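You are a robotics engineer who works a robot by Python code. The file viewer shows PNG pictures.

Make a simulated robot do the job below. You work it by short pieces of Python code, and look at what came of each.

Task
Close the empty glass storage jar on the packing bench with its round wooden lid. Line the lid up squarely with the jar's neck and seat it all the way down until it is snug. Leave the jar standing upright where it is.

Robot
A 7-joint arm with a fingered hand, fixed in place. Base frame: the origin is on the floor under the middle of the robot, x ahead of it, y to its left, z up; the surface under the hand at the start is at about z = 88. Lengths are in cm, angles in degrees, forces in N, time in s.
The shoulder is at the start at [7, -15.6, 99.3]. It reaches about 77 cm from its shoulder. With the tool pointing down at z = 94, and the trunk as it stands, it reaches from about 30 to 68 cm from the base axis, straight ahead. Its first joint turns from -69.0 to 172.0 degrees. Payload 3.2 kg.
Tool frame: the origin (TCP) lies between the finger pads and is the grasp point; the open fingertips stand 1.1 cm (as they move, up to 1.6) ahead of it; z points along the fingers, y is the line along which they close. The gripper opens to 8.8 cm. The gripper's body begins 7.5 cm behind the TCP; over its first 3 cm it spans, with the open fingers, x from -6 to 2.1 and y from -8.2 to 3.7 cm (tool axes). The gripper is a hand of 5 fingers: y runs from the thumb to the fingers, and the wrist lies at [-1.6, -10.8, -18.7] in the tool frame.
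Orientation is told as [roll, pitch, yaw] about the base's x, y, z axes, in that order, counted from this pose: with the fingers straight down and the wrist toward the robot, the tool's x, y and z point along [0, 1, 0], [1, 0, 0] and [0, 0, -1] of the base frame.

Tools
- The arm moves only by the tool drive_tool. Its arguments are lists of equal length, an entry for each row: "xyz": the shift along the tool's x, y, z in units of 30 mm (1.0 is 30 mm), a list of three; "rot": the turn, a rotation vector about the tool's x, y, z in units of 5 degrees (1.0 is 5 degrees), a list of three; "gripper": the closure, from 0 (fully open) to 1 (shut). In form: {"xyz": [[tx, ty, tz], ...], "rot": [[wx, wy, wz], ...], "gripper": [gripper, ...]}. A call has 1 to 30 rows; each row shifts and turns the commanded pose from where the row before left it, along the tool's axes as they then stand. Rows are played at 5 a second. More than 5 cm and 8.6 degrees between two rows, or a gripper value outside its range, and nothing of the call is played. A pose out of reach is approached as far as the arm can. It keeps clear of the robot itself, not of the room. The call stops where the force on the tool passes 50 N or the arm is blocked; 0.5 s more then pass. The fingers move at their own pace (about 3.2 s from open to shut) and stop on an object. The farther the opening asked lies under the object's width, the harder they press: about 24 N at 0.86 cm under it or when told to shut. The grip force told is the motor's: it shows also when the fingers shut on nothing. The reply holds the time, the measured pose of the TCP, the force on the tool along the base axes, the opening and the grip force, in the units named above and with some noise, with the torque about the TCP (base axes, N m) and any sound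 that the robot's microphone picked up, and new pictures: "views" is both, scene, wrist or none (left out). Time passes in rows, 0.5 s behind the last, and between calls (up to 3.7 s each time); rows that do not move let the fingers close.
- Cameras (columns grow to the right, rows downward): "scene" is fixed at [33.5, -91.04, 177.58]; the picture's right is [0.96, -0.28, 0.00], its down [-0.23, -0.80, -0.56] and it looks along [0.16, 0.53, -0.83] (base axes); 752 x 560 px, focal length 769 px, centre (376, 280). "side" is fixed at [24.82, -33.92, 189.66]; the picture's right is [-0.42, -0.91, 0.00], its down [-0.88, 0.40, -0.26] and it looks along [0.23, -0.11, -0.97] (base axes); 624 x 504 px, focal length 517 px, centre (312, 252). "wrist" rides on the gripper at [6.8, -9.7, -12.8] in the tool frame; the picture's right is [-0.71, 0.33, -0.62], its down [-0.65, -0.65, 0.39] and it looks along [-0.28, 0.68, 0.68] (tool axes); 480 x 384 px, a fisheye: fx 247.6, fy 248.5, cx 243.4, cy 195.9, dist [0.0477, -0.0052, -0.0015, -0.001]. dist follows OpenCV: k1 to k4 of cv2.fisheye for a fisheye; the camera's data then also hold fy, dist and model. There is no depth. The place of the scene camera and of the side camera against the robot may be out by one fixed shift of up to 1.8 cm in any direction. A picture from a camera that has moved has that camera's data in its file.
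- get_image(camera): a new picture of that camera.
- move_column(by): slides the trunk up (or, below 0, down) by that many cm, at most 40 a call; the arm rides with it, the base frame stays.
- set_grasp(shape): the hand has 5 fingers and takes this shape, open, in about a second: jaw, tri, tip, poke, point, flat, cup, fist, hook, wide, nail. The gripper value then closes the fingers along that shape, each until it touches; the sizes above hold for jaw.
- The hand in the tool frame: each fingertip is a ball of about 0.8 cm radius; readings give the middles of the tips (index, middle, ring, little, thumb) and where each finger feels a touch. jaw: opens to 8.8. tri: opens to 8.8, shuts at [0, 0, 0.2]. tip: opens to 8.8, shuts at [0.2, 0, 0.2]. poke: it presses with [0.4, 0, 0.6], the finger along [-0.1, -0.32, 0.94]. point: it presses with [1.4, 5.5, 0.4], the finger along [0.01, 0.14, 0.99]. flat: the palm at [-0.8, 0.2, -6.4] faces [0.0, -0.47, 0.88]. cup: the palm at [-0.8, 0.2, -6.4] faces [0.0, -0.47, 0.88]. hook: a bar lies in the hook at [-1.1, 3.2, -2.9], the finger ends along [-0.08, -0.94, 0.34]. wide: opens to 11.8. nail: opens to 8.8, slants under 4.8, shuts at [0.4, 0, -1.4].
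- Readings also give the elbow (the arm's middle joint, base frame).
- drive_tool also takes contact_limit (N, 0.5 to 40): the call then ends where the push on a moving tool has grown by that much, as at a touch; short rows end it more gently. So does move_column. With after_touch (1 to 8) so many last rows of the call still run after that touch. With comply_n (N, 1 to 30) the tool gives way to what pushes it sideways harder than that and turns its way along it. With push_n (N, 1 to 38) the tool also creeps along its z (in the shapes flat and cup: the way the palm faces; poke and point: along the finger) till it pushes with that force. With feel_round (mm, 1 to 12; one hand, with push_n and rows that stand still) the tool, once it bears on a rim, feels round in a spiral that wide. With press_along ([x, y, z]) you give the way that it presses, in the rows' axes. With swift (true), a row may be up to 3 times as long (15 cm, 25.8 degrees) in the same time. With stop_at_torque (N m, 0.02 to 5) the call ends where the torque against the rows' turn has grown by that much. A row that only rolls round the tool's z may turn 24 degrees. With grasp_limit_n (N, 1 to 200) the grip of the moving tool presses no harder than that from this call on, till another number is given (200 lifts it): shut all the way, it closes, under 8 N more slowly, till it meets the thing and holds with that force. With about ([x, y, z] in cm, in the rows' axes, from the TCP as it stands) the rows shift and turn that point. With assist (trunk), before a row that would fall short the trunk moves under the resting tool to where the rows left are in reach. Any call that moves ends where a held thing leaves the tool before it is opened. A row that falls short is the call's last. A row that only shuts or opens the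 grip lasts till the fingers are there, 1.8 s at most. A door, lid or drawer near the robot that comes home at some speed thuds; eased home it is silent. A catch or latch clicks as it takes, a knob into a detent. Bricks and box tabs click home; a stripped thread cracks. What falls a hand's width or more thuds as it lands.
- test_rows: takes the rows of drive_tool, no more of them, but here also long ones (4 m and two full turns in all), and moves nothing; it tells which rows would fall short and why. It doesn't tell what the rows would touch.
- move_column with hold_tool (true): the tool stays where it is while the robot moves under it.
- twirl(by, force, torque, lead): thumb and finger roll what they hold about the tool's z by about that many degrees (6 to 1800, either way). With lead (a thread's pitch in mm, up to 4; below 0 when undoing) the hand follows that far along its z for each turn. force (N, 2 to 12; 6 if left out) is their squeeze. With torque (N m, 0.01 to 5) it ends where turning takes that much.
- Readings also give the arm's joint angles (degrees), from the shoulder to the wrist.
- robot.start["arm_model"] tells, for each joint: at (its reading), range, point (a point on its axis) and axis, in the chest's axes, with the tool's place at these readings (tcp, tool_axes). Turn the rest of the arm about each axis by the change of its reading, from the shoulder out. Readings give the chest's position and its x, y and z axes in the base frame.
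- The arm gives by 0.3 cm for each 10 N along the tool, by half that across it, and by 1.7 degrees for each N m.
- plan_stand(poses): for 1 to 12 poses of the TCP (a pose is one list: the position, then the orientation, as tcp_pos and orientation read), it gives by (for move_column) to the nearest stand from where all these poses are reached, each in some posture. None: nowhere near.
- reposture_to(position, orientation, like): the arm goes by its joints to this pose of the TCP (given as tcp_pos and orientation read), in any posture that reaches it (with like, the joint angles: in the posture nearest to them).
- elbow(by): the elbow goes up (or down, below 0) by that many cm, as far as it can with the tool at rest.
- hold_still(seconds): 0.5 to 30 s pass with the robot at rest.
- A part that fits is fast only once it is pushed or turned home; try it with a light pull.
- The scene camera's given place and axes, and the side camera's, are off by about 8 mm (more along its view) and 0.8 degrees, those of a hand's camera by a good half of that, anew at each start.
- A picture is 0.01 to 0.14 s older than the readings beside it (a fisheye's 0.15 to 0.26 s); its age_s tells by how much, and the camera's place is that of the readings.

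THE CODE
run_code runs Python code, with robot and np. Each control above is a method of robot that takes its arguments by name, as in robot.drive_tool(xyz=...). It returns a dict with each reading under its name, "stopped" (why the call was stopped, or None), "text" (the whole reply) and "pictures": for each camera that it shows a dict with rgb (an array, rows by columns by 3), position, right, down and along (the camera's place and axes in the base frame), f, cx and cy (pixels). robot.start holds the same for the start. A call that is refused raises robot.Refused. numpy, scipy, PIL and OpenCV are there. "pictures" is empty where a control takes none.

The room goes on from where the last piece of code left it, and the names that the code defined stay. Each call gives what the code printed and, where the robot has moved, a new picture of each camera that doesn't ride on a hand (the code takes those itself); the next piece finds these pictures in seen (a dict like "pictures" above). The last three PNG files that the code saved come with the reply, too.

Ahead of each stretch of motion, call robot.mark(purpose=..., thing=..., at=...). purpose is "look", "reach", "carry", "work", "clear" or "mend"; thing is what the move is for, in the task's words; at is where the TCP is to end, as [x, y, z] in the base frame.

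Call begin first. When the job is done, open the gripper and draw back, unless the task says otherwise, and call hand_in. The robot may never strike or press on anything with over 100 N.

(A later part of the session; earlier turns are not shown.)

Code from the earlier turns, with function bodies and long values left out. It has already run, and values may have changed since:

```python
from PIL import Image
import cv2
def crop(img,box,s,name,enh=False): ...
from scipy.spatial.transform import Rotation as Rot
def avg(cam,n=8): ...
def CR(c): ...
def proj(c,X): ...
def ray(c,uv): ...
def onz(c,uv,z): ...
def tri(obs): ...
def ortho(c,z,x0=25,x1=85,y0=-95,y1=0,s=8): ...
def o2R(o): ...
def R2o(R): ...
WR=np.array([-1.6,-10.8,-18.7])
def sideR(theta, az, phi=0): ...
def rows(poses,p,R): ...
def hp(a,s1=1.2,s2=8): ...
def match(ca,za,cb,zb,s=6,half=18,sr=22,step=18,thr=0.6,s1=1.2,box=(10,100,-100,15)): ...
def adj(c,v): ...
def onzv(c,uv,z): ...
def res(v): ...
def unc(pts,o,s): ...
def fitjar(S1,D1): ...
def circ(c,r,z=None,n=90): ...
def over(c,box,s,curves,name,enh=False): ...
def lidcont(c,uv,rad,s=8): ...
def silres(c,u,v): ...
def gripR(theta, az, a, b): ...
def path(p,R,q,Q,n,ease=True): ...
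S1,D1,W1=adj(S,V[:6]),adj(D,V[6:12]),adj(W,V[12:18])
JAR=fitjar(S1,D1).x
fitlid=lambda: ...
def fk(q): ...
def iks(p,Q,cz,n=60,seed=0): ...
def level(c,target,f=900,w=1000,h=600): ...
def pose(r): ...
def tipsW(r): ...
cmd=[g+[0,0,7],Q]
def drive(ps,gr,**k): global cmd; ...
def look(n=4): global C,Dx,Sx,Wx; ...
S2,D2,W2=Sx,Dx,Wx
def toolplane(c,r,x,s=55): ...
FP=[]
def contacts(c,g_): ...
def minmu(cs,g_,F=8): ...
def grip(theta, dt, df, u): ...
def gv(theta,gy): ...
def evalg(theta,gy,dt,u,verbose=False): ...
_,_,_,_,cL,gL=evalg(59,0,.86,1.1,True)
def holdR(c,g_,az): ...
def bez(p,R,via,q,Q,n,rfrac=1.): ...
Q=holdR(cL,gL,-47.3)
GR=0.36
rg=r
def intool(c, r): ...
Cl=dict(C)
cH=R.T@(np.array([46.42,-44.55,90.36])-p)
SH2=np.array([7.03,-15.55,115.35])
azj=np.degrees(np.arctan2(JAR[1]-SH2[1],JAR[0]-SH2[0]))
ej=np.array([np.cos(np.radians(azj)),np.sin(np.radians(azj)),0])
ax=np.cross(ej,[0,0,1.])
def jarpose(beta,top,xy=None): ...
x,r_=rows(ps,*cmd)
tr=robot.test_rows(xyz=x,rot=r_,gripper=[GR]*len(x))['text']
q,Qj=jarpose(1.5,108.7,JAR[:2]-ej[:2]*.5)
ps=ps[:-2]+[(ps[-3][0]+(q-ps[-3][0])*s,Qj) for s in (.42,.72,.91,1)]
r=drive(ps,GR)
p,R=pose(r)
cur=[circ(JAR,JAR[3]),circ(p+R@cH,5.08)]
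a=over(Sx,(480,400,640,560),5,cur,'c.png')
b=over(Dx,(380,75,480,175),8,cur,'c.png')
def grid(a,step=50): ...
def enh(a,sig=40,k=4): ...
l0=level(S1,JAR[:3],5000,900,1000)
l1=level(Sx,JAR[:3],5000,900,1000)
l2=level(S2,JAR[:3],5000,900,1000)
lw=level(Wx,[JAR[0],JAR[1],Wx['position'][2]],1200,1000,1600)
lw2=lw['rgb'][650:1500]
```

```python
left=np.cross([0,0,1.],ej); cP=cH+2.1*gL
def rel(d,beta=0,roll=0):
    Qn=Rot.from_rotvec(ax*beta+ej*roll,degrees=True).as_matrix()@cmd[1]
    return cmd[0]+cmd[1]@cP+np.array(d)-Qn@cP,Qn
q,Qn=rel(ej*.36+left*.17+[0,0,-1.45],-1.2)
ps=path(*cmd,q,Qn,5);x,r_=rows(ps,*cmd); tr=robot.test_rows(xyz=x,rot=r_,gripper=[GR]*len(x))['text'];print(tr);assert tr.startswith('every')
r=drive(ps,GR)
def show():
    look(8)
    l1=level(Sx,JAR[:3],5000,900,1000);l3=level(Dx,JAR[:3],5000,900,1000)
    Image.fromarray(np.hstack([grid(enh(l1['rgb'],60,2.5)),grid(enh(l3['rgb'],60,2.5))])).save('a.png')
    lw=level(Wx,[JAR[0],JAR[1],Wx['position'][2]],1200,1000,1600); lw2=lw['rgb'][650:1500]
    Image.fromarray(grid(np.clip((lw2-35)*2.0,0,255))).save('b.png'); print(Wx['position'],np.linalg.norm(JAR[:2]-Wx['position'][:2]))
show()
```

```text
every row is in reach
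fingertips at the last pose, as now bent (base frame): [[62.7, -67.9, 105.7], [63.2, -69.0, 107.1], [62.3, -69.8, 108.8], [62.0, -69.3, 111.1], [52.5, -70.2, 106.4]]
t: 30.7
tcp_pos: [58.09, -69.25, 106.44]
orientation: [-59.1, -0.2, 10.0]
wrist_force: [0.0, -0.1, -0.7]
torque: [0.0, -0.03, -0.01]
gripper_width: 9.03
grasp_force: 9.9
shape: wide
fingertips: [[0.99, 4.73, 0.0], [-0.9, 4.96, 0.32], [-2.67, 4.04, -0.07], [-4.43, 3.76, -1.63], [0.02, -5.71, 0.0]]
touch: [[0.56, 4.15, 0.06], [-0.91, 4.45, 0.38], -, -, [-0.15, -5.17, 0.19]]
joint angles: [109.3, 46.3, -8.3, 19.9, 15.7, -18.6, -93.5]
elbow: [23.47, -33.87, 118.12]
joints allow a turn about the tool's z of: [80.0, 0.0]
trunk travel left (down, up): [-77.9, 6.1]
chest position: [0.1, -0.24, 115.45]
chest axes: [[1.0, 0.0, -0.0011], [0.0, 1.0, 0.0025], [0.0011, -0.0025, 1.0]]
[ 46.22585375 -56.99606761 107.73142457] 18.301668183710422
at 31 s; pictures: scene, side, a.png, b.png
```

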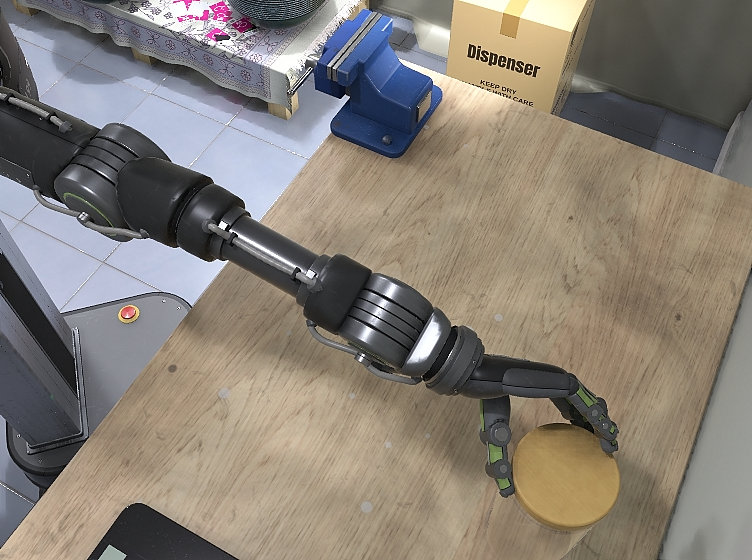

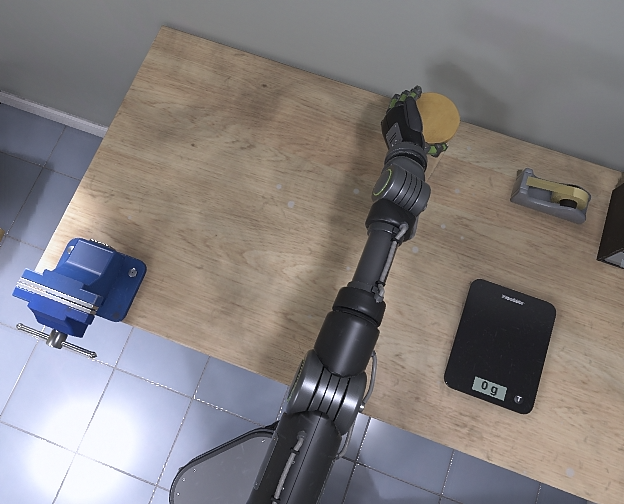

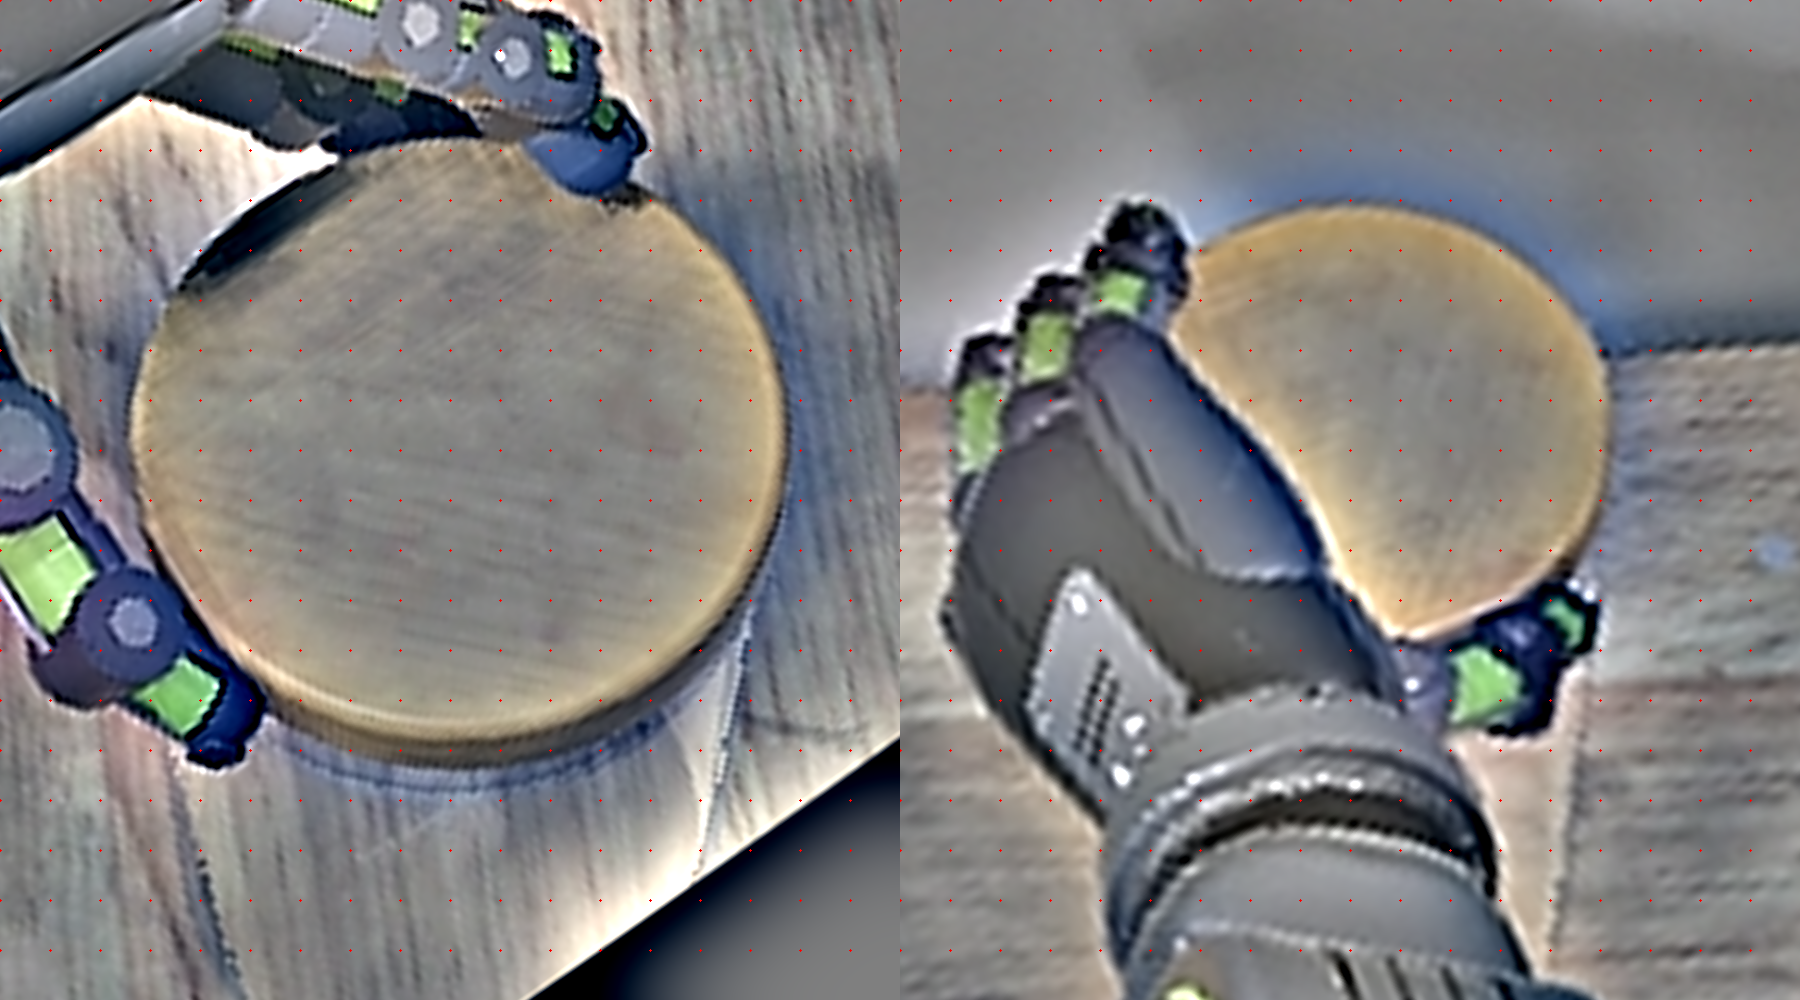

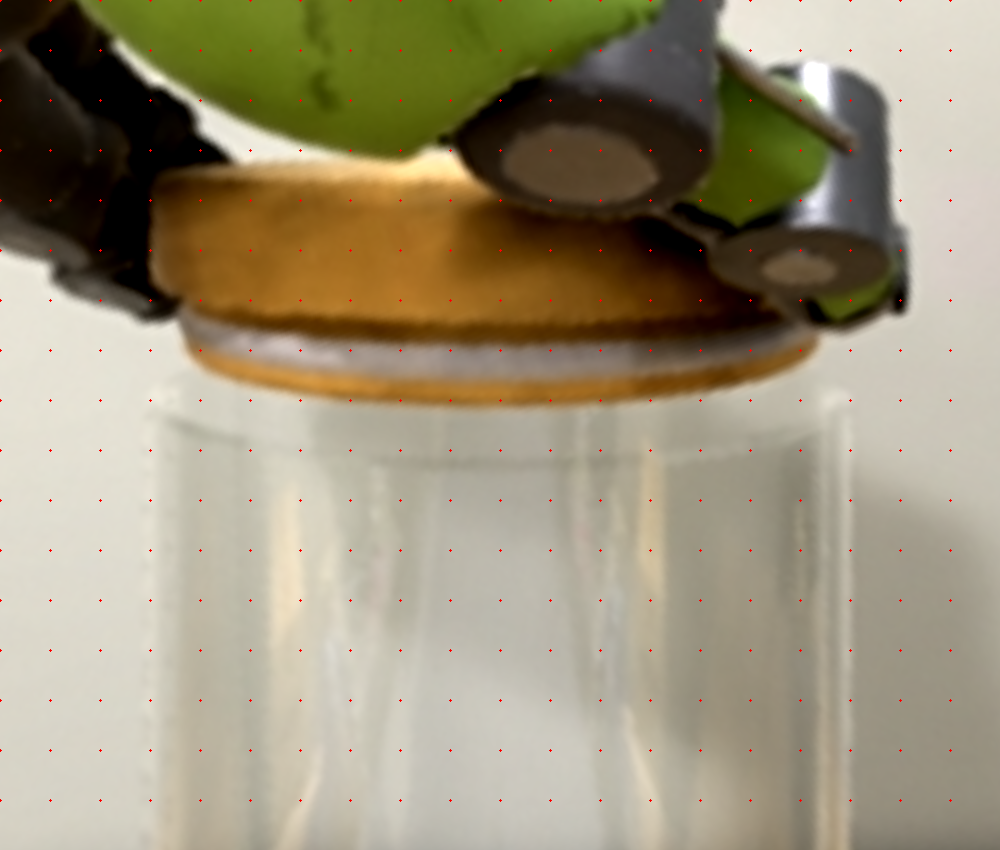

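```python
q,Qn=rel(-ej*.15+[0,0,-.2],-0.7)
ps=path(*cmd,q,Qn,2,False)+[(q-[0,0,.14*k],Qn) for k in range(1,11)]
r=drive(ps,GR,contact_limit=3); show()
```

```text
t: 33.5
tcp_pos: [58.08, -69.09, 105.26]
orientation: [-58.9, 0.0, 10.0]
wrist_force: [1.5, 0.7, 1.8]
torque: [0.07, -0.13, -0.01]
gripper_width: 9.24
grasp_force: 10.5
shape: wide
fingertips: [[0.77, 4.68, -0.07], [-1.06, 5.0, 0.31], [-2.67, 4.04, -0.07], [-4.43, 3.76, -1.63], [-0.02, -5.54, -0.08]]
touch: [[0.87, 4.22, 0.22], [-1.02, 4.51, 0.31], -, -, [-0.1, -5.11, 0.26]]
joint angles: [109.0, 46.6, -7.4, 21.6, 15.8, -17.2, -94.5]
elbow: [23.59, -33.95, 118.49]
joints allow a turn about the tool's z of: [70.0, 0.0]
trunk travel left (down, up): [-77.9, 6.1]
chest position: [0.02, -0.1, 115.32]
chest axes: [[1.0, 0.0, -0.0007], [0.0, 1.0, 0.0018], [0.0007, -0.0018, 1.0]]
stopped in row 12: the force on the tool changed by as much as was asked; the commanded pose now lies on the row's line, as far along as the tool got
[ 46.30971475 -56.74744778 106.69929166] 18.436857452622576
at 34 s; pictures: scene, side, a.png, b.png
```

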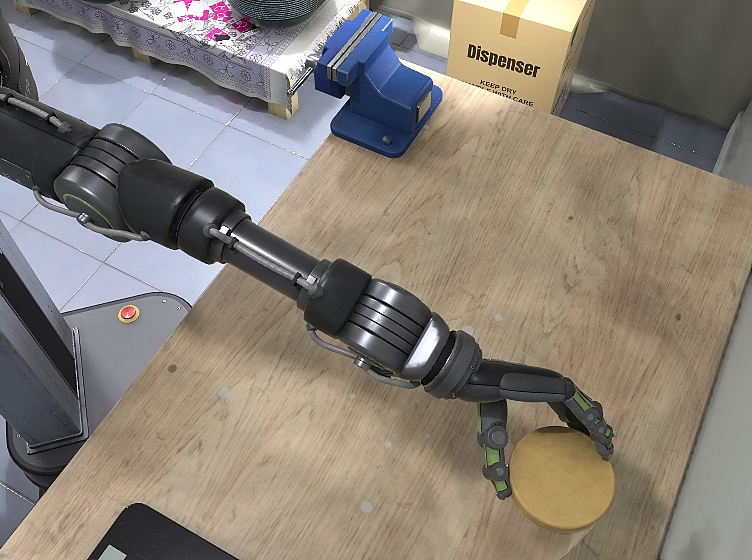

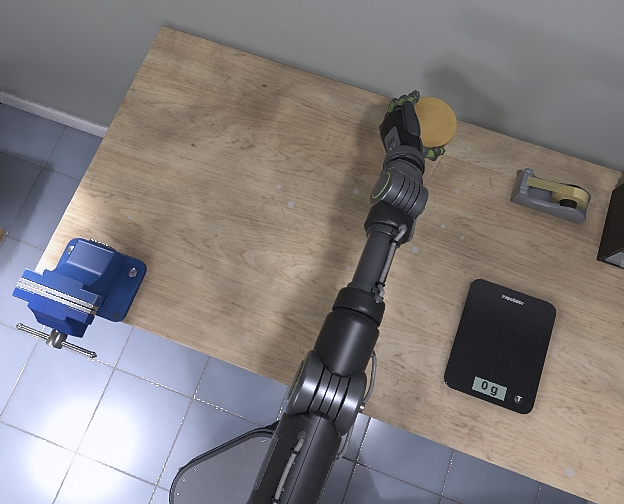

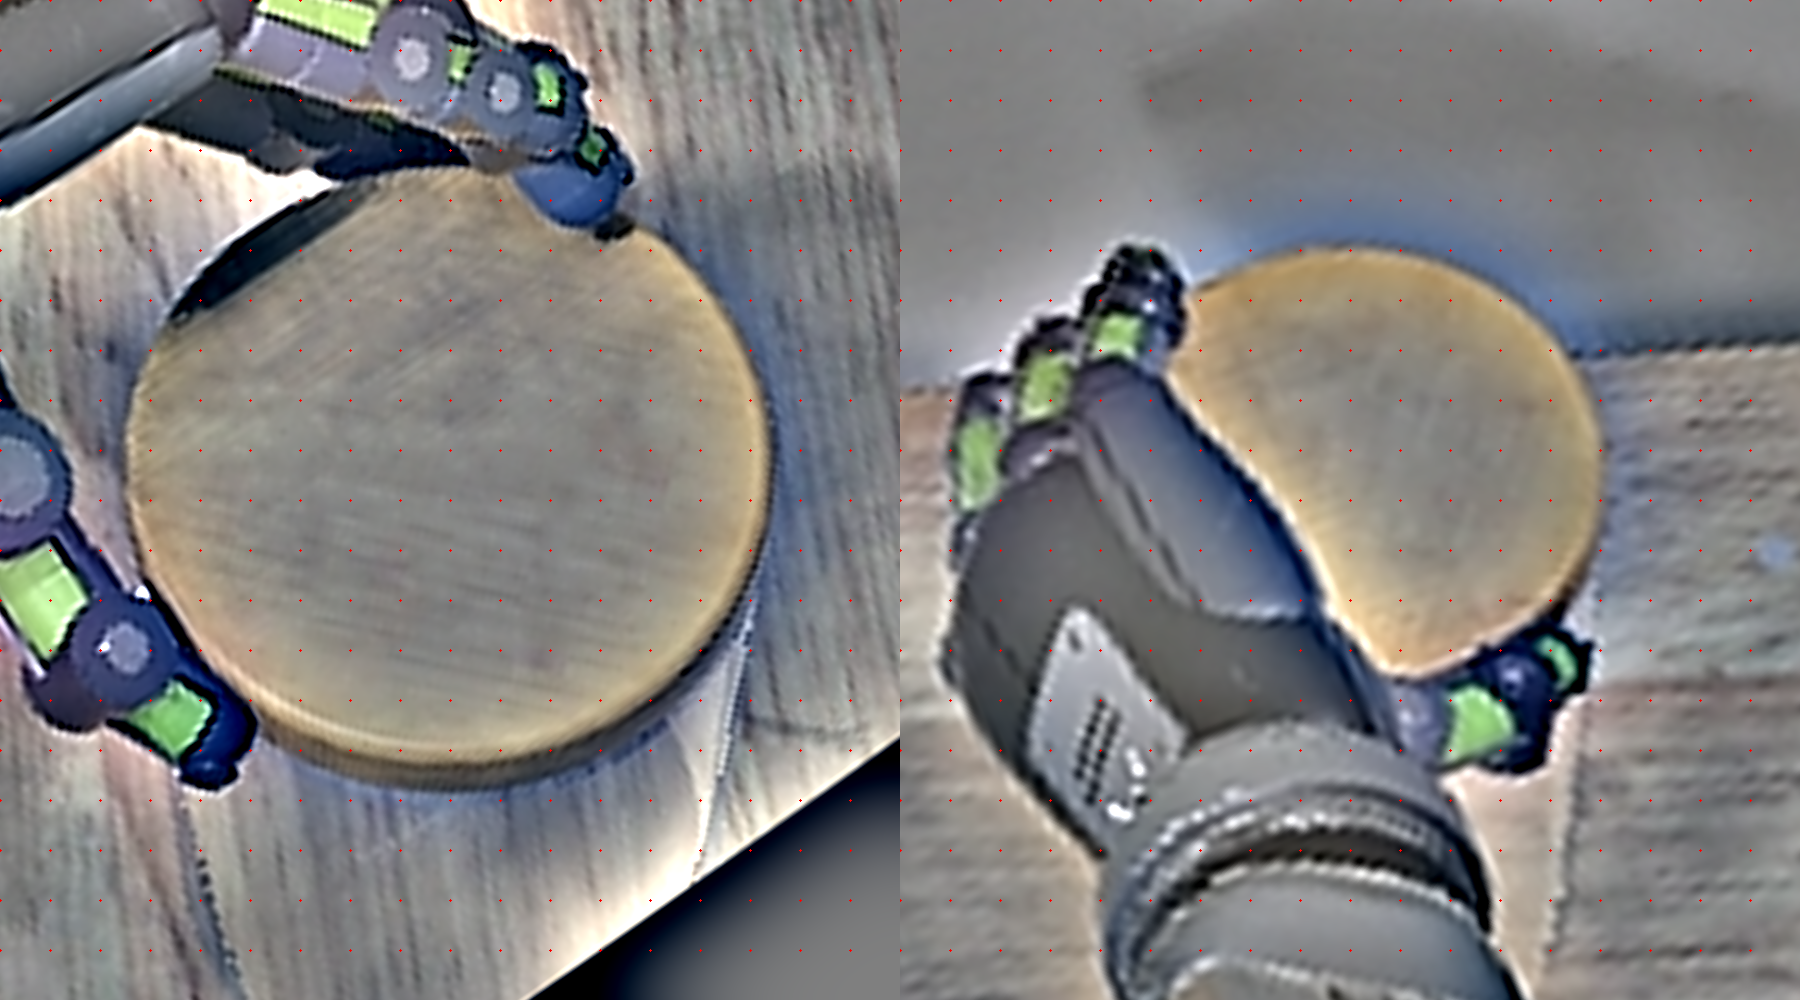

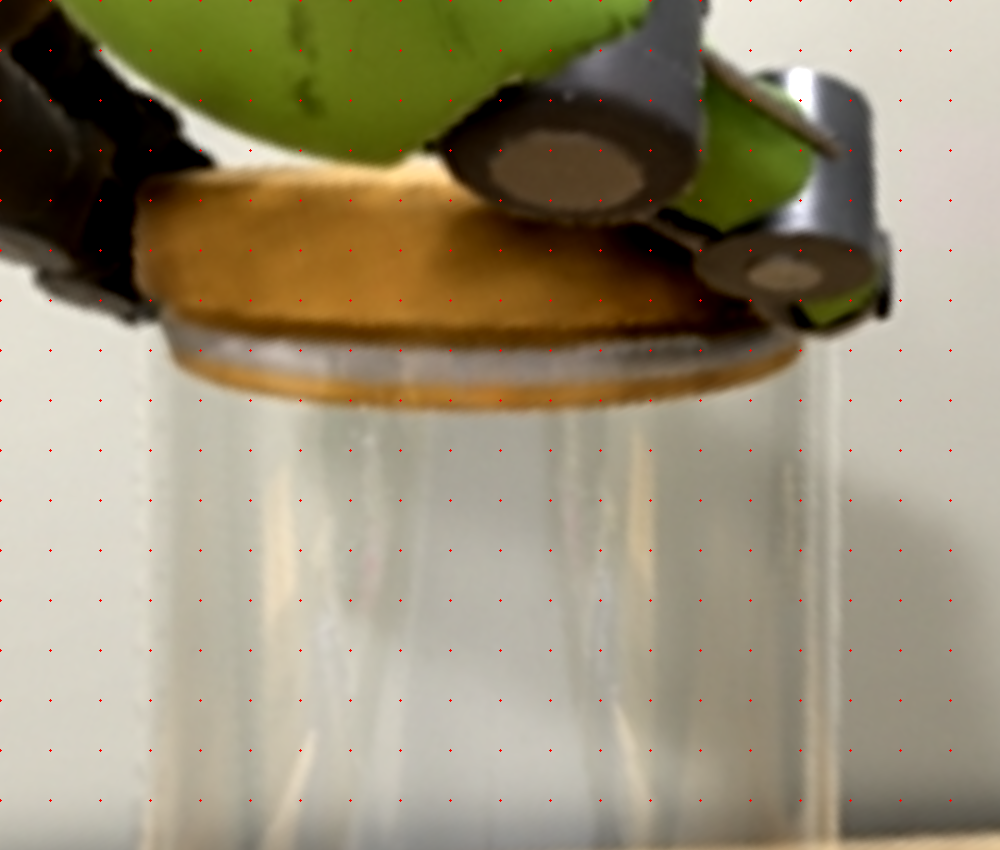

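```python
robot.mark(purpose="work",thing="round wooden lid",at=[55.0,-67.3,105.5])
r=drive([tuple(cmd)]*3,0.02); show()
crop(Wx['rgb'],(0,0,480,384),2,'c.png')
```

```text
t: 35.4
tcp_pos: [58.0, -69.14, 105.18]
orientation: [-59.0, 0.1, 10.2]
wrist_force: [-0.3, 0.8, 0.5]
mean force: [-0.03, 0.27, 0.37]
torque: [0.0, 0.0, -0.01]
gripper_width: 11.54
grasp_force: 0.0
shape: wide
fingertips: [[0.82, 6.36, -1.01], [-0.99, 6.59, -0.51], [-2.74, 6.39, -0.87], [-4.77, 5.79, -2.89], [0.05, -6.68, -0.29]]
joint angles: [108.8, 46.6, -7.5, 21.3, 15.7, -17.4, -94.4]
elbow: [23.59, -33.95, 118.49]
joints allow a turn about the tool's z of: [70.0, 0.0]
trunk travel left (down, up): [-77.9, 6.1]
chest position: [0.04, -0.15, 115.32]
chest axes: [[1.0, 0.0, -0.0008], [0.0, 1.0, 0.0022], [0.0008, -0.0022, 1.0]]
[ 46.12232306 -56.87878915 106.6177226 ] 18.458093268122603
at 35 s; pictures: scene, side, a.png, b.png, c.png
```

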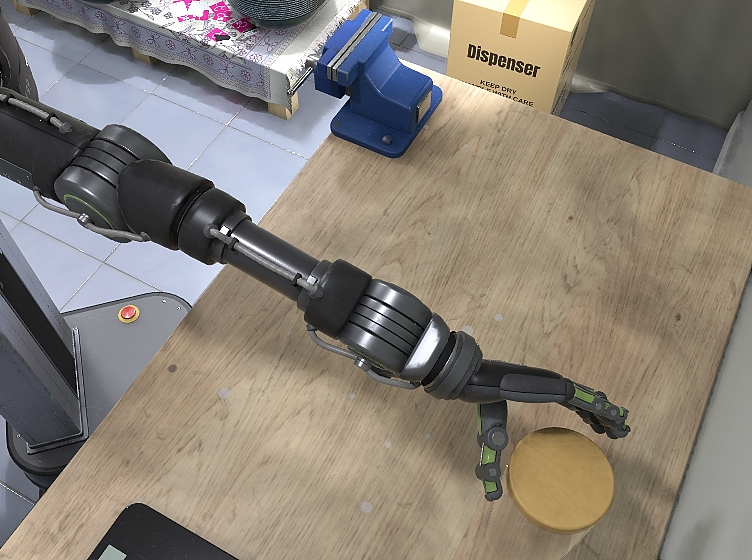

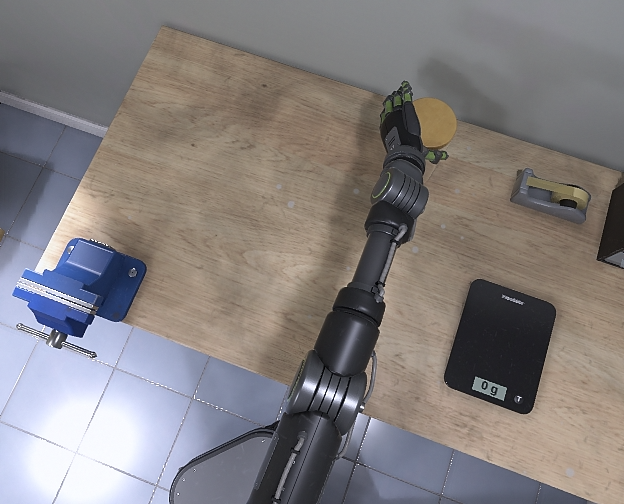

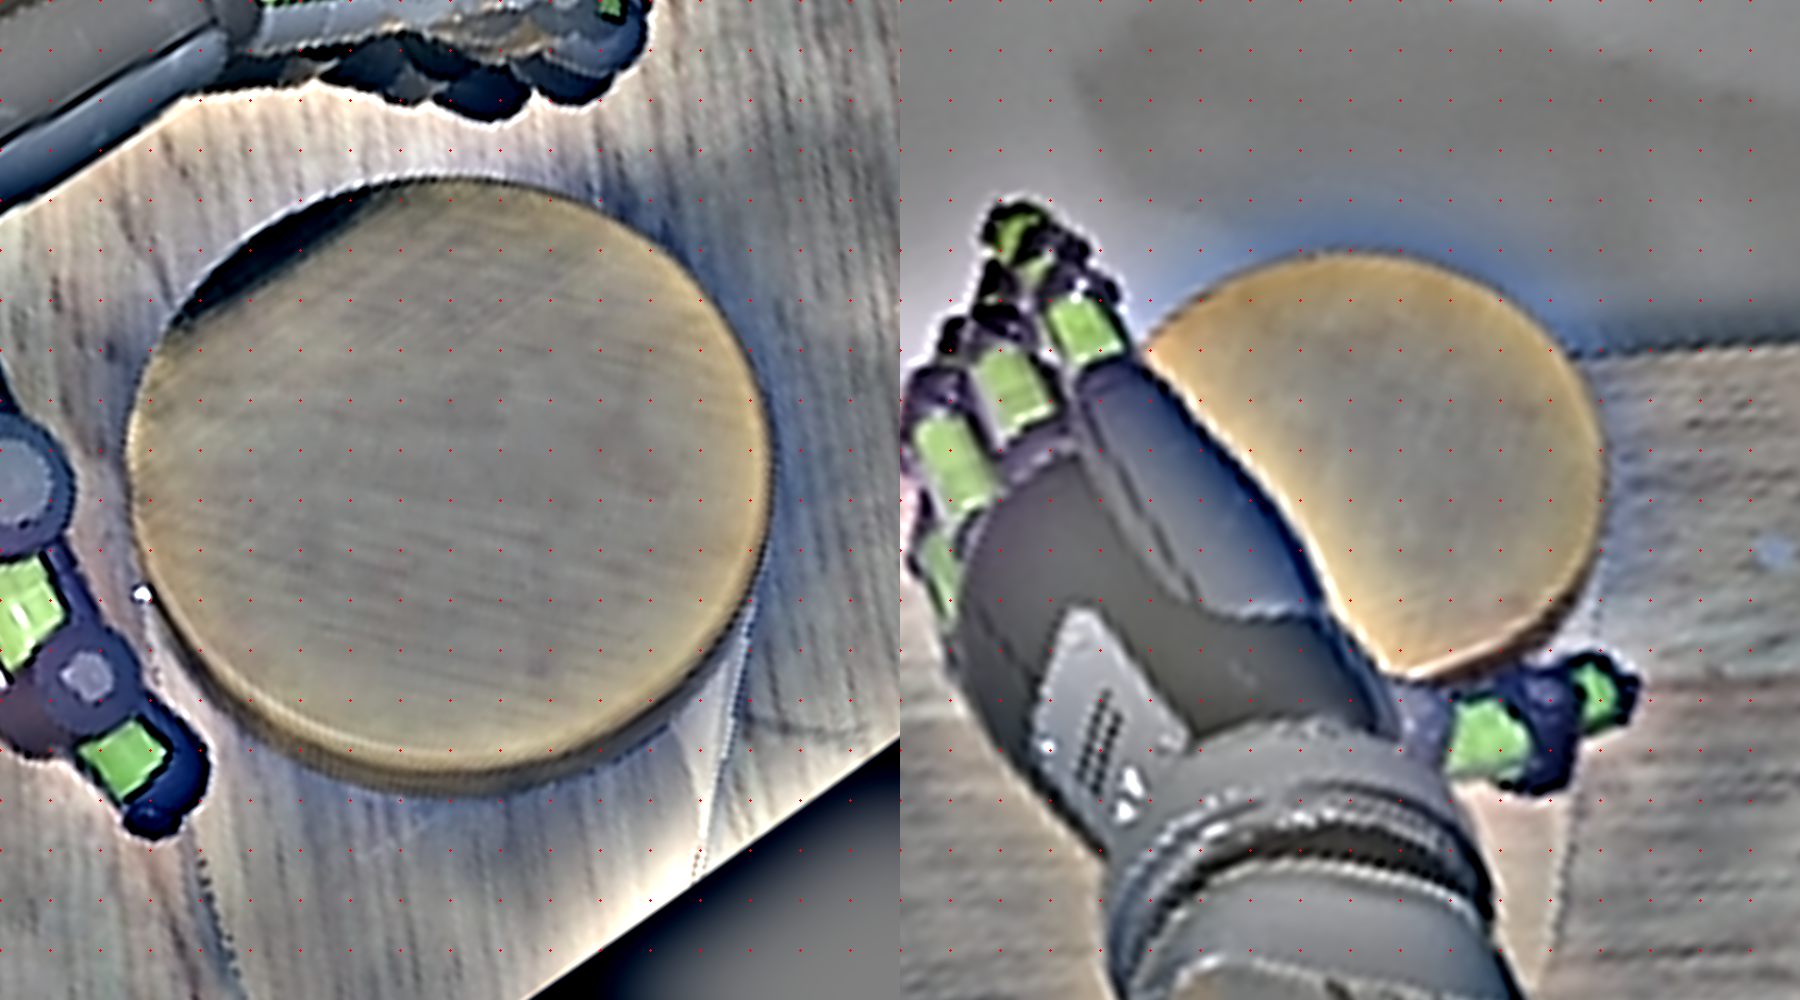

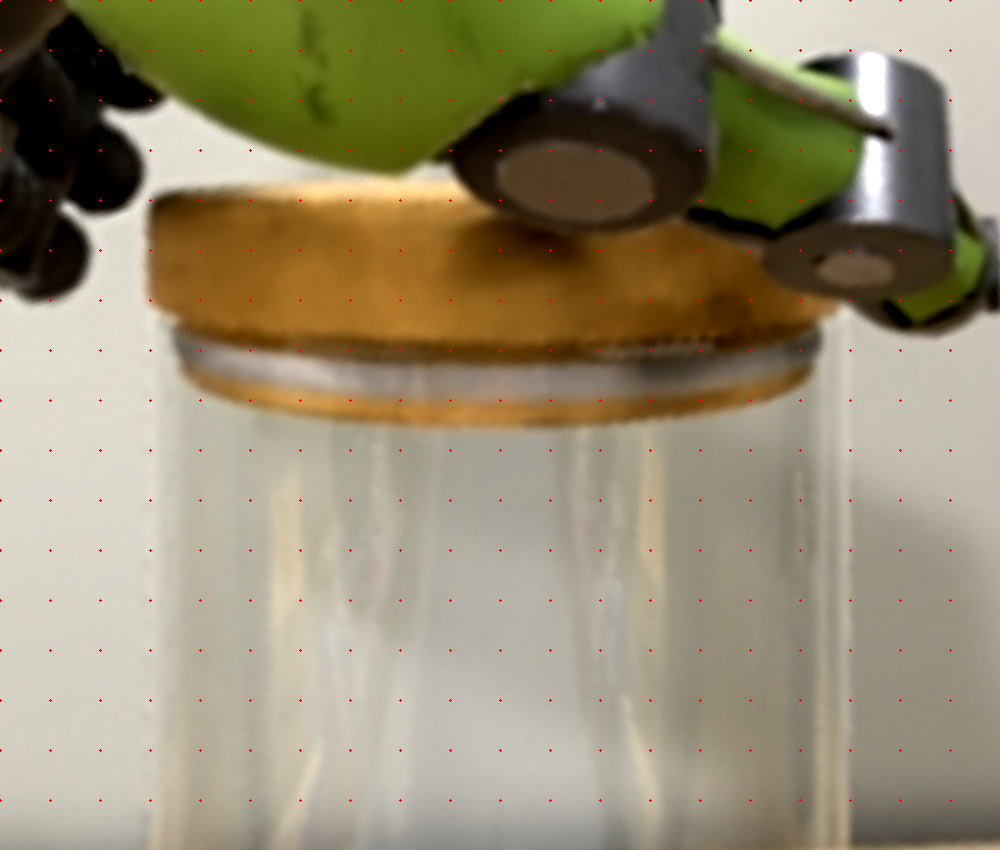

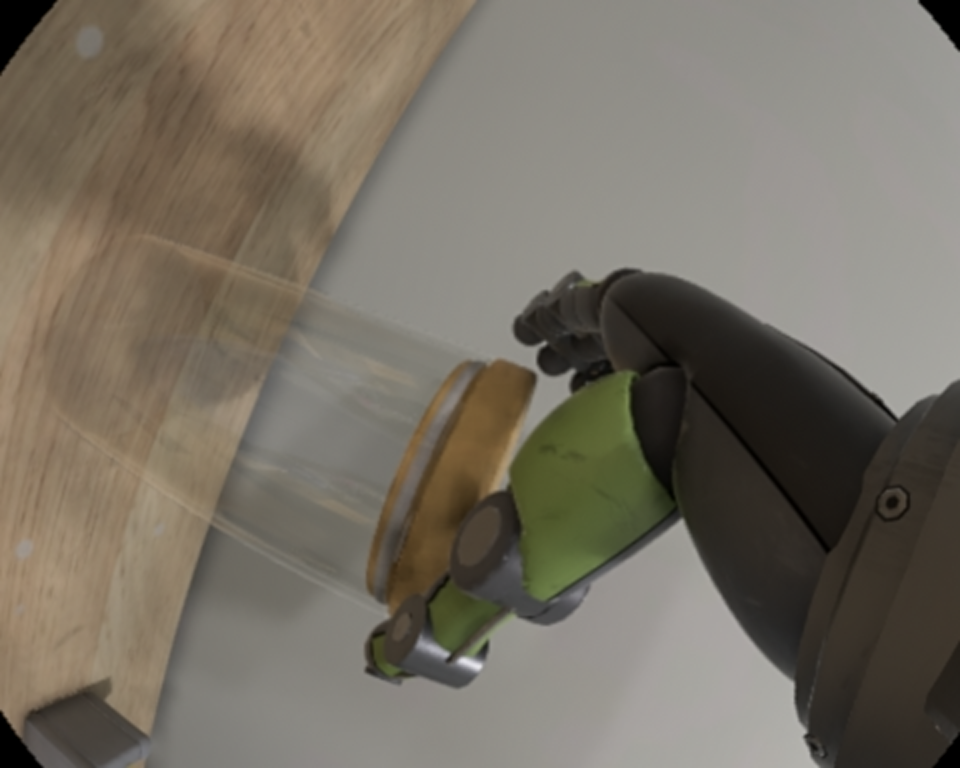

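```python
Crel=dict(C); rrel=r; Srel,Drel,Wrel=Sx,Dx,Wx
JC=np.array([58.0,-70.65,106.1]); PT=np.array([-0.2,4.8,0.2]); GP=0.3
al,ro=np.radians(20),np.radians(7)
gP=np.array([np.sin(ro),-np.sin(al)*np.cos(ro),np.cos(al)*np.cos(ro)])
Qp=holdR(PT,gP,azj); qp=JC+[0,0,.75]-Qp@PT; print(qp,R2o(Qp),np.linalg.norm(qp+Qp@WR-SH2),np.linalg.norm(qp+[0,0,1]+Qp@WR-SH2))
def clear(p,R,gr):
    k=int(round(gr/.36/.02)); out=[]
    for i in range(5):
        X=FP[i][k]@R.T+p; d=np.hypot(np.maximum(np.linalg.norm(X[:,:2]-JC[:2],axis=1)-5.1,0),np.maximum(X[:,2]-JC[2],0))-.85; out.append(d.min())
    return np.round(out,1)
a0=cmd[0]+cmd[1]@PT; a1=JC+[0,0,1.75]; rv=Rot.from_matrix(cmd[1].T@Qp).as_rotvec(); print(np.degrees(np.linalg.norm(rv)))
ps=[];grs=[];n=16
for t in np.arange(1,n+1)/n:
    s=3*t*t-2*t**3; Rk=cmd[1]@Rot.from_rotvec(rv*s).as_matrix()
    a=a0+(a1-a0)*s; a[2]=a0[2]+(a1[2]-a0[2])*(1-(1-t)**3)+0.9*np.sin(np.pi*t**.7)
    pk=a-Rk@PT; w=pk+Rk@WR-SH2; pk=pk-ej*max(0,np.linalg.norm(w)-55.05)
    gk=0.02+(GP-.02)*np.clip((t-.45)/.45,0,1); ps.append((pk,Rk));grs.append(gk)
    print((pk+Rk@PT).round(1),np.linalg.norm(w).round(2),clear(pk,Rk,gk))
x,r_=rows(ps+[(qp-[0,0,1],Qp)],*cmd); print(robot.test_rows(xyz=x,rot=r_,gripper=[0]*len(x))['text'])
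```

```text
[ 54.88790756 -67.29114256 105.38270406] [ -7.44435491 -19.84463424 -44.37704923] 54.084217790820915 54.16740696668416
69.12265141783402
[ 62.6 -68.3 106.2] 55.35 [1.2 1.3 2.4 5.1 0.9]
[ 62.5 -68.5 106.8] 55.27 [1.1 1.6 2.9 5.6 1.1]
[ 62.3 -68.7 107.2] 55.14 [1.2 1.8 3.3 6.1 1.3]
[ 62.1 -68.9 107.6] 54.97 [1.3 2.1 3.6 6.5 1.6]
[ 61.7 -69.  107.9] 54.8 [1.4 2.3 3.9 6.8 2. ]
[ 61.3 -69.2 108.1] 54.62 [1.7 2.6 4.1 6.9 2.4]
[ 60.9 -69.4 108.3] 54.46 [1.9 2.8 4.2 7.  2.9]
[ 60.4 -69.6 108.4] 54.33 [2.  2.8 4.1 6.7 3.1]
[ 60.  -69.8 108.4] 54.24 [2.  2.6 3.8 6.3 3.3]
[ 59.5 -70.  108.4] 54.17 [1.9 2.4 3.4 5.8 3.3]
[ 59.1 -70.2 108.4] 54.14 [1.7 2.1 3.  5.3 3.4]
[ 58.8 -70.3 108.3] 54.14 [1.5 1.8 2.6 4.7 3.4]
[ 58.4 -70.5 108.2] 54.15 [1.4 1.5 2.2 4.2 3.3]
[ 58.2 -70.6 108.1] 54.16 [1.1 1.2 1.8 3.7 3.1]
[ 58.1 -70.6 108. ] 54.17 [1.  1.  1.5 3.4 3.1]
[ 58.  -70.6 107.8] 54.17 [0.9 0.8 1.4 3.2 3.1]
every row is in reach
fingertips at the last pose, as now bent (base frame): [[59.5, -70.5, 107.4], [58.5, -72.1, 107.2], [57.1, -73.0, 107.8], [55.0, -73.5, 109.7], [50.3, -62.8, 102.5]]
at 35 s; pictures: scene, side
```

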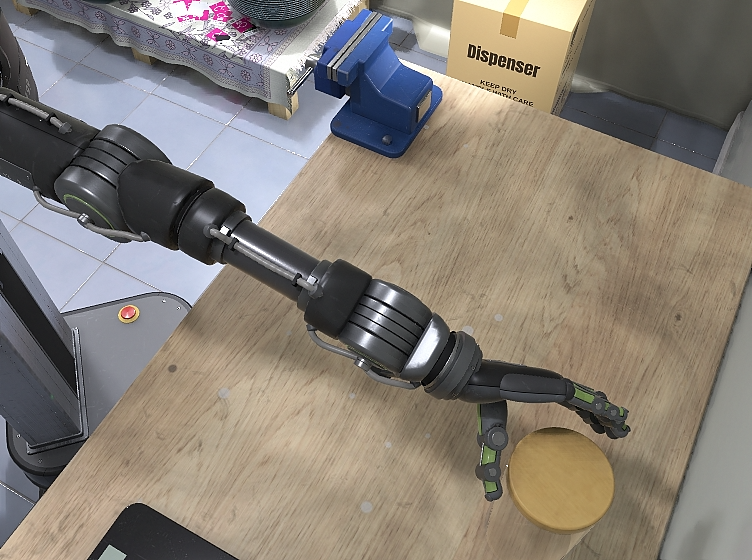

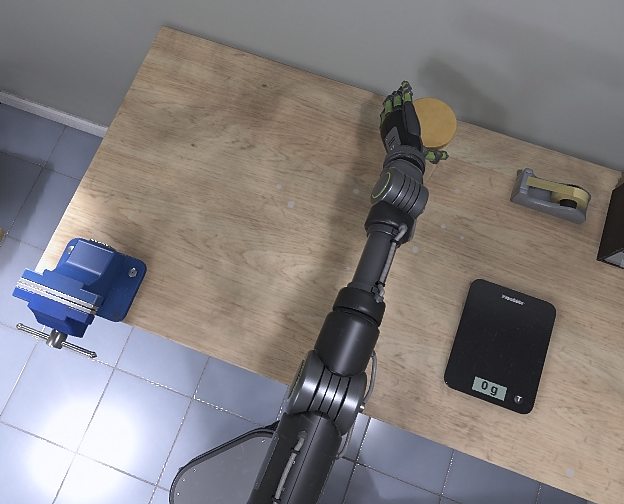

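```python
al,ro=np.radians(18.5),np.radians(7)
gP=np.array([np.sin(ro),-np.sin(al)*np.cos(ro),np.cos(al)*np.cos(ro)])
Qp=holdR(PT,gP,azj); qp=JC+[0,0,.75]-Qp@PT; rv=Rot.from_matrix(cmd[1].T@Qp).as_rotvec()
ps=[];grs=[]
for t in np.arange(1,n+1)/n:
    s=3*t*t-2*t**3; Rk=cmd[1]@Rot.from_rotvec(rv*s).as_matrix()
    a=a0+(a1-a0)*s; a[2]=a0[2]+(a1[2]-a0[2])*(1-(1-t)**3)+0.9*np.sin(np.pi*t**.7)
    pk=a-Rk@PT; w=pk+Rk@WR-SH2; pk=pk-ej*max(0,np.linalg.norm(w)-55.15)
    gk=0.02+(GP-.02)*np.clip((t-.45)/.45,0,1); ps.append((pk,Rk));grs.append(gk); assert clear(pk,Rk,gk).min()>.7
robot.mark(purpose="work",thing="round wooden lid",at=qp.round(1).tolist())
r=drive(ps,grs,grasp_limit_n=200); print(tipsW(r).round(2))
if not r['stopped']:
    q=cmd[0].copy(); r=drive([(q-[0,0,.2*k],Qp) for k in range(1,11)],GP,contact_limit=8); print(tipsW(r).round(2))
look(6); l1=level(Sx,JAR[:3],5000,900,1000); Image.fromarray(grid(enh(l1['rgb'],60,2.5))).save('a.png')
Image.fromarray(level(Wx,JC-[0,0,2],1300,1000,800)['rgb'].astype(np.uint8)).save('b.png')
```

```text
t: 39.1
tcp_pos: [54.89, -67.32, 106.59]
orientation: [-7.3, -17.9, -44.2]
wrist_force: [0.1, -0.4, -0.8]
torque: [0.01, 0.03, 0.0]
gripper_width: 8.43
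grasp_force: 0.1
shape: wide
fingertips: [[0.88, 4.78, -0.08], [-1.03, 4.77, 0.28], [-2.84, 4.71, 0.04], [-4.48, 4.57, -1.92], [0.08, -4.65, 0.31]]
joint angles: [118.2, 35.8, -43.5, 32.7, 27.4, -27.4, -12.5]
elbow: [24.57, -31.56, 122.27]
joints allow a turn about the tool's z of: [30.0, -10.0]
trunk travel left (down, up): [-77.9, 6.1]
chest position: [0.04, -0.15, 115.32]
chest axes: [[1.0, 0.0, -0.0009], [0.0, 1.0, 0.0023], [0.0009, -0.0023, 1.0]]
[[ 58.77 -69.87 108.03]
 [ 57.44 -71.27 107.92]
 [ 56.06 -72.4  108.34]
 [ 54.53 -72.83 110.35]
 [ 51.82 -64.27 104.86]]
t: 41.6
tcp_pos: [54.88, -67.14, 105.22]
orientation: [-7.2, -19.0, -44.1]
wrist_force: [-1.8, 0.9, 6.1]
torque: [-0.26, -0.25, -0.01]
gripper_width: 8.2
grasp_force: 0.0
shape: wide
fingertips: [[0.88, 4.78, -0.08], [-0.98, 5.0, 0.35], [-2.81, 4.68, 0.07], [-4.48, 4.57, -1.92], [0.01, -5.0, 0.15]]
touch: [[0.97, 4.59, 0.61], [-0.69, 5.26, 0.99], -, -, -]
joint angles: [117.4, 35.9, -41.8, 35.0, 27.8, -23.5, -13.6]
elbow: [24.73, -32.01, 122.32]
joints allow a turn about the tool's z of: [30.0, -10.0]
trunk travel left (down, up): [-77.9, 6.1]
chest position: [-0.13, -0.06, 115.27]
chest axes: [[1.0, -0.0001, 0.0009], [0.0001, 1.0, 0.0004], [-0.0009, -0.0004, 1.0]]
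[[ 58.75 -69.66 106.75]
 [ 57.62 -71.21 106.64]
 [ 56.05 -72.16 107.01]
 [ 54.48 -72.61 109.04]
 [ 51.51 -63.89 103.45]]
at 42 s; pictures: scene, side, a.png, b.png
```

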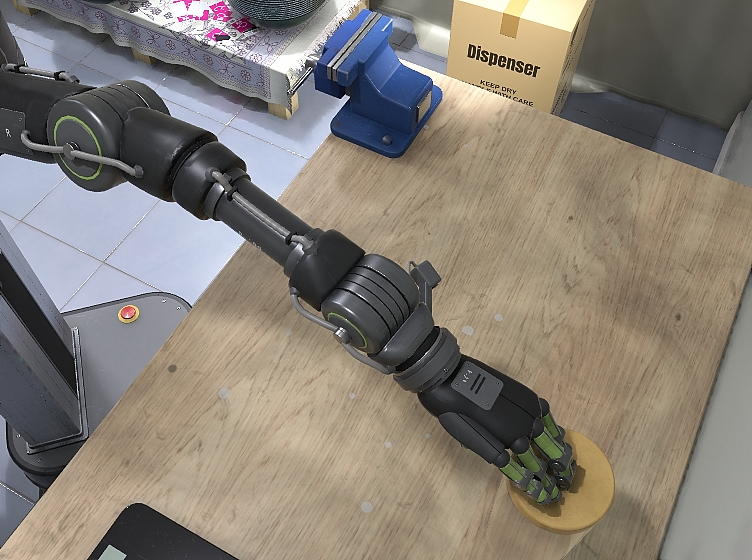

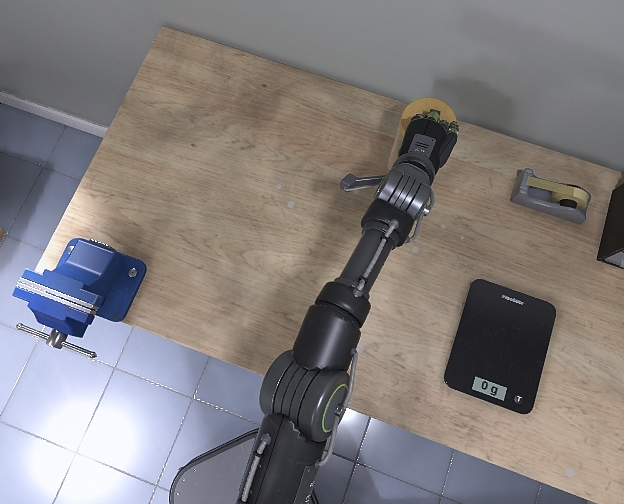

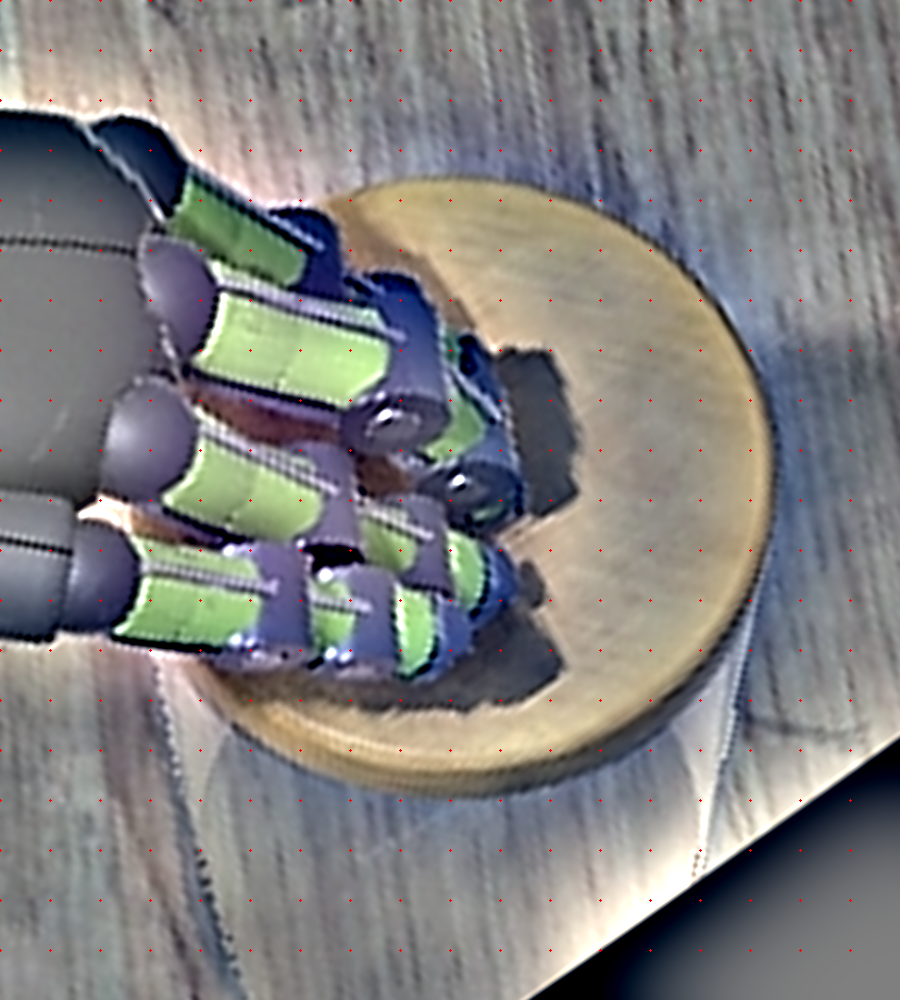

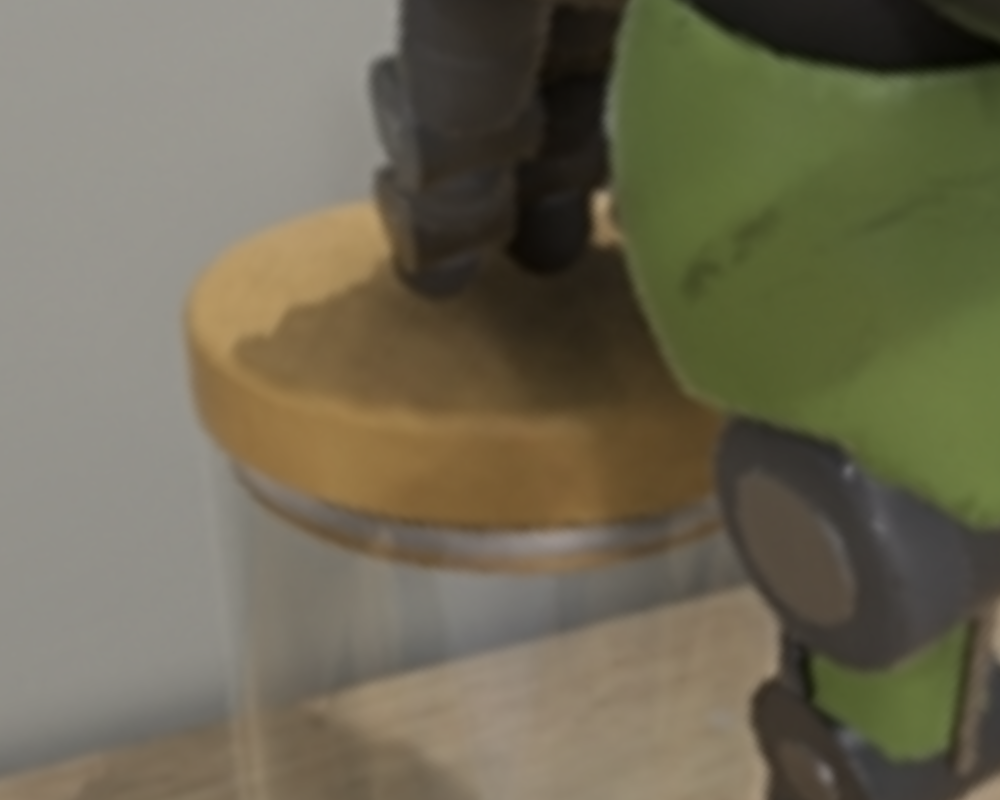

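```python
q,Rq=cmd[0].copy(),cmd[1]
ps=[(q-ej*.03*k,Rq) for k in range(1,8)]; ps+=[ps[-1]]*4
r=drive(ps,GP,push_n=28,press_along=(Rq.T@[0,0,-1.]).tolist()); print(tipsW(r).round(2))
look(6); l1=level(Sx,JAR[:3],5000,900,1000); Image.fromarray(grid(enh(l1['rgb'],60,2.5))).save('a.png')
Image.fromarray(level(Wx,JC-[0,0,2],1300,1000,800)['rgb'].astype(np.uint8)).save('b.png')
```

```text
t: 44.3
tcp_pos: [54.88, -67.22, 104.51]
orientation: [-7.4, -22.6, -44.5]
wrist_force: [-3.5, -2.0, 29.2]
mean force: [-4.23, -1.41, 27.65]
torque: [-1.09, -1.03, -0.28]
gripper_width: 8.54
grasp_force: 0.1
shape: wide
fingertips: [[0.88, 4.78, -0.08], [-1.05, 5.27, 0.32], [-2.84, 4.76, -0.02], [-4.48, 4.57, -1.92], [0.01, -5.0, 0.15]]
touch: [[0.89, 4.64, 0.36], [-0.72, 5.5, 0.9], -, -, -]
joint angles: [117.9, 35.1, -39.8, 39.8, 28.2, -15.9, -15.3]
elbow: [25.05, -31.52, 122.42]
joints allow a turn about the tool's z of: [30.0, -20.0]
trunk travel left (down, up): [-77.9, 6.1]
chest position: [-0.46, 0.35, 115.45]
chest axes: [[1.0, -0.0001, 0.0049], [0.0002, 1.0, -0.0027], [-0.0049, 0.0027, 1.0]]
heard: snap
[[ 58.66 -69.69 106.32]
 [ 57.64 -71.45 106.37]
 [ 55.94 -72.2  106.7 ]
 [ 54.27 -72.5  108.56]
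 [ 51.62 -64.03 102.45]]
at 44 s; pictures: scene, side, a.png, b.png
```

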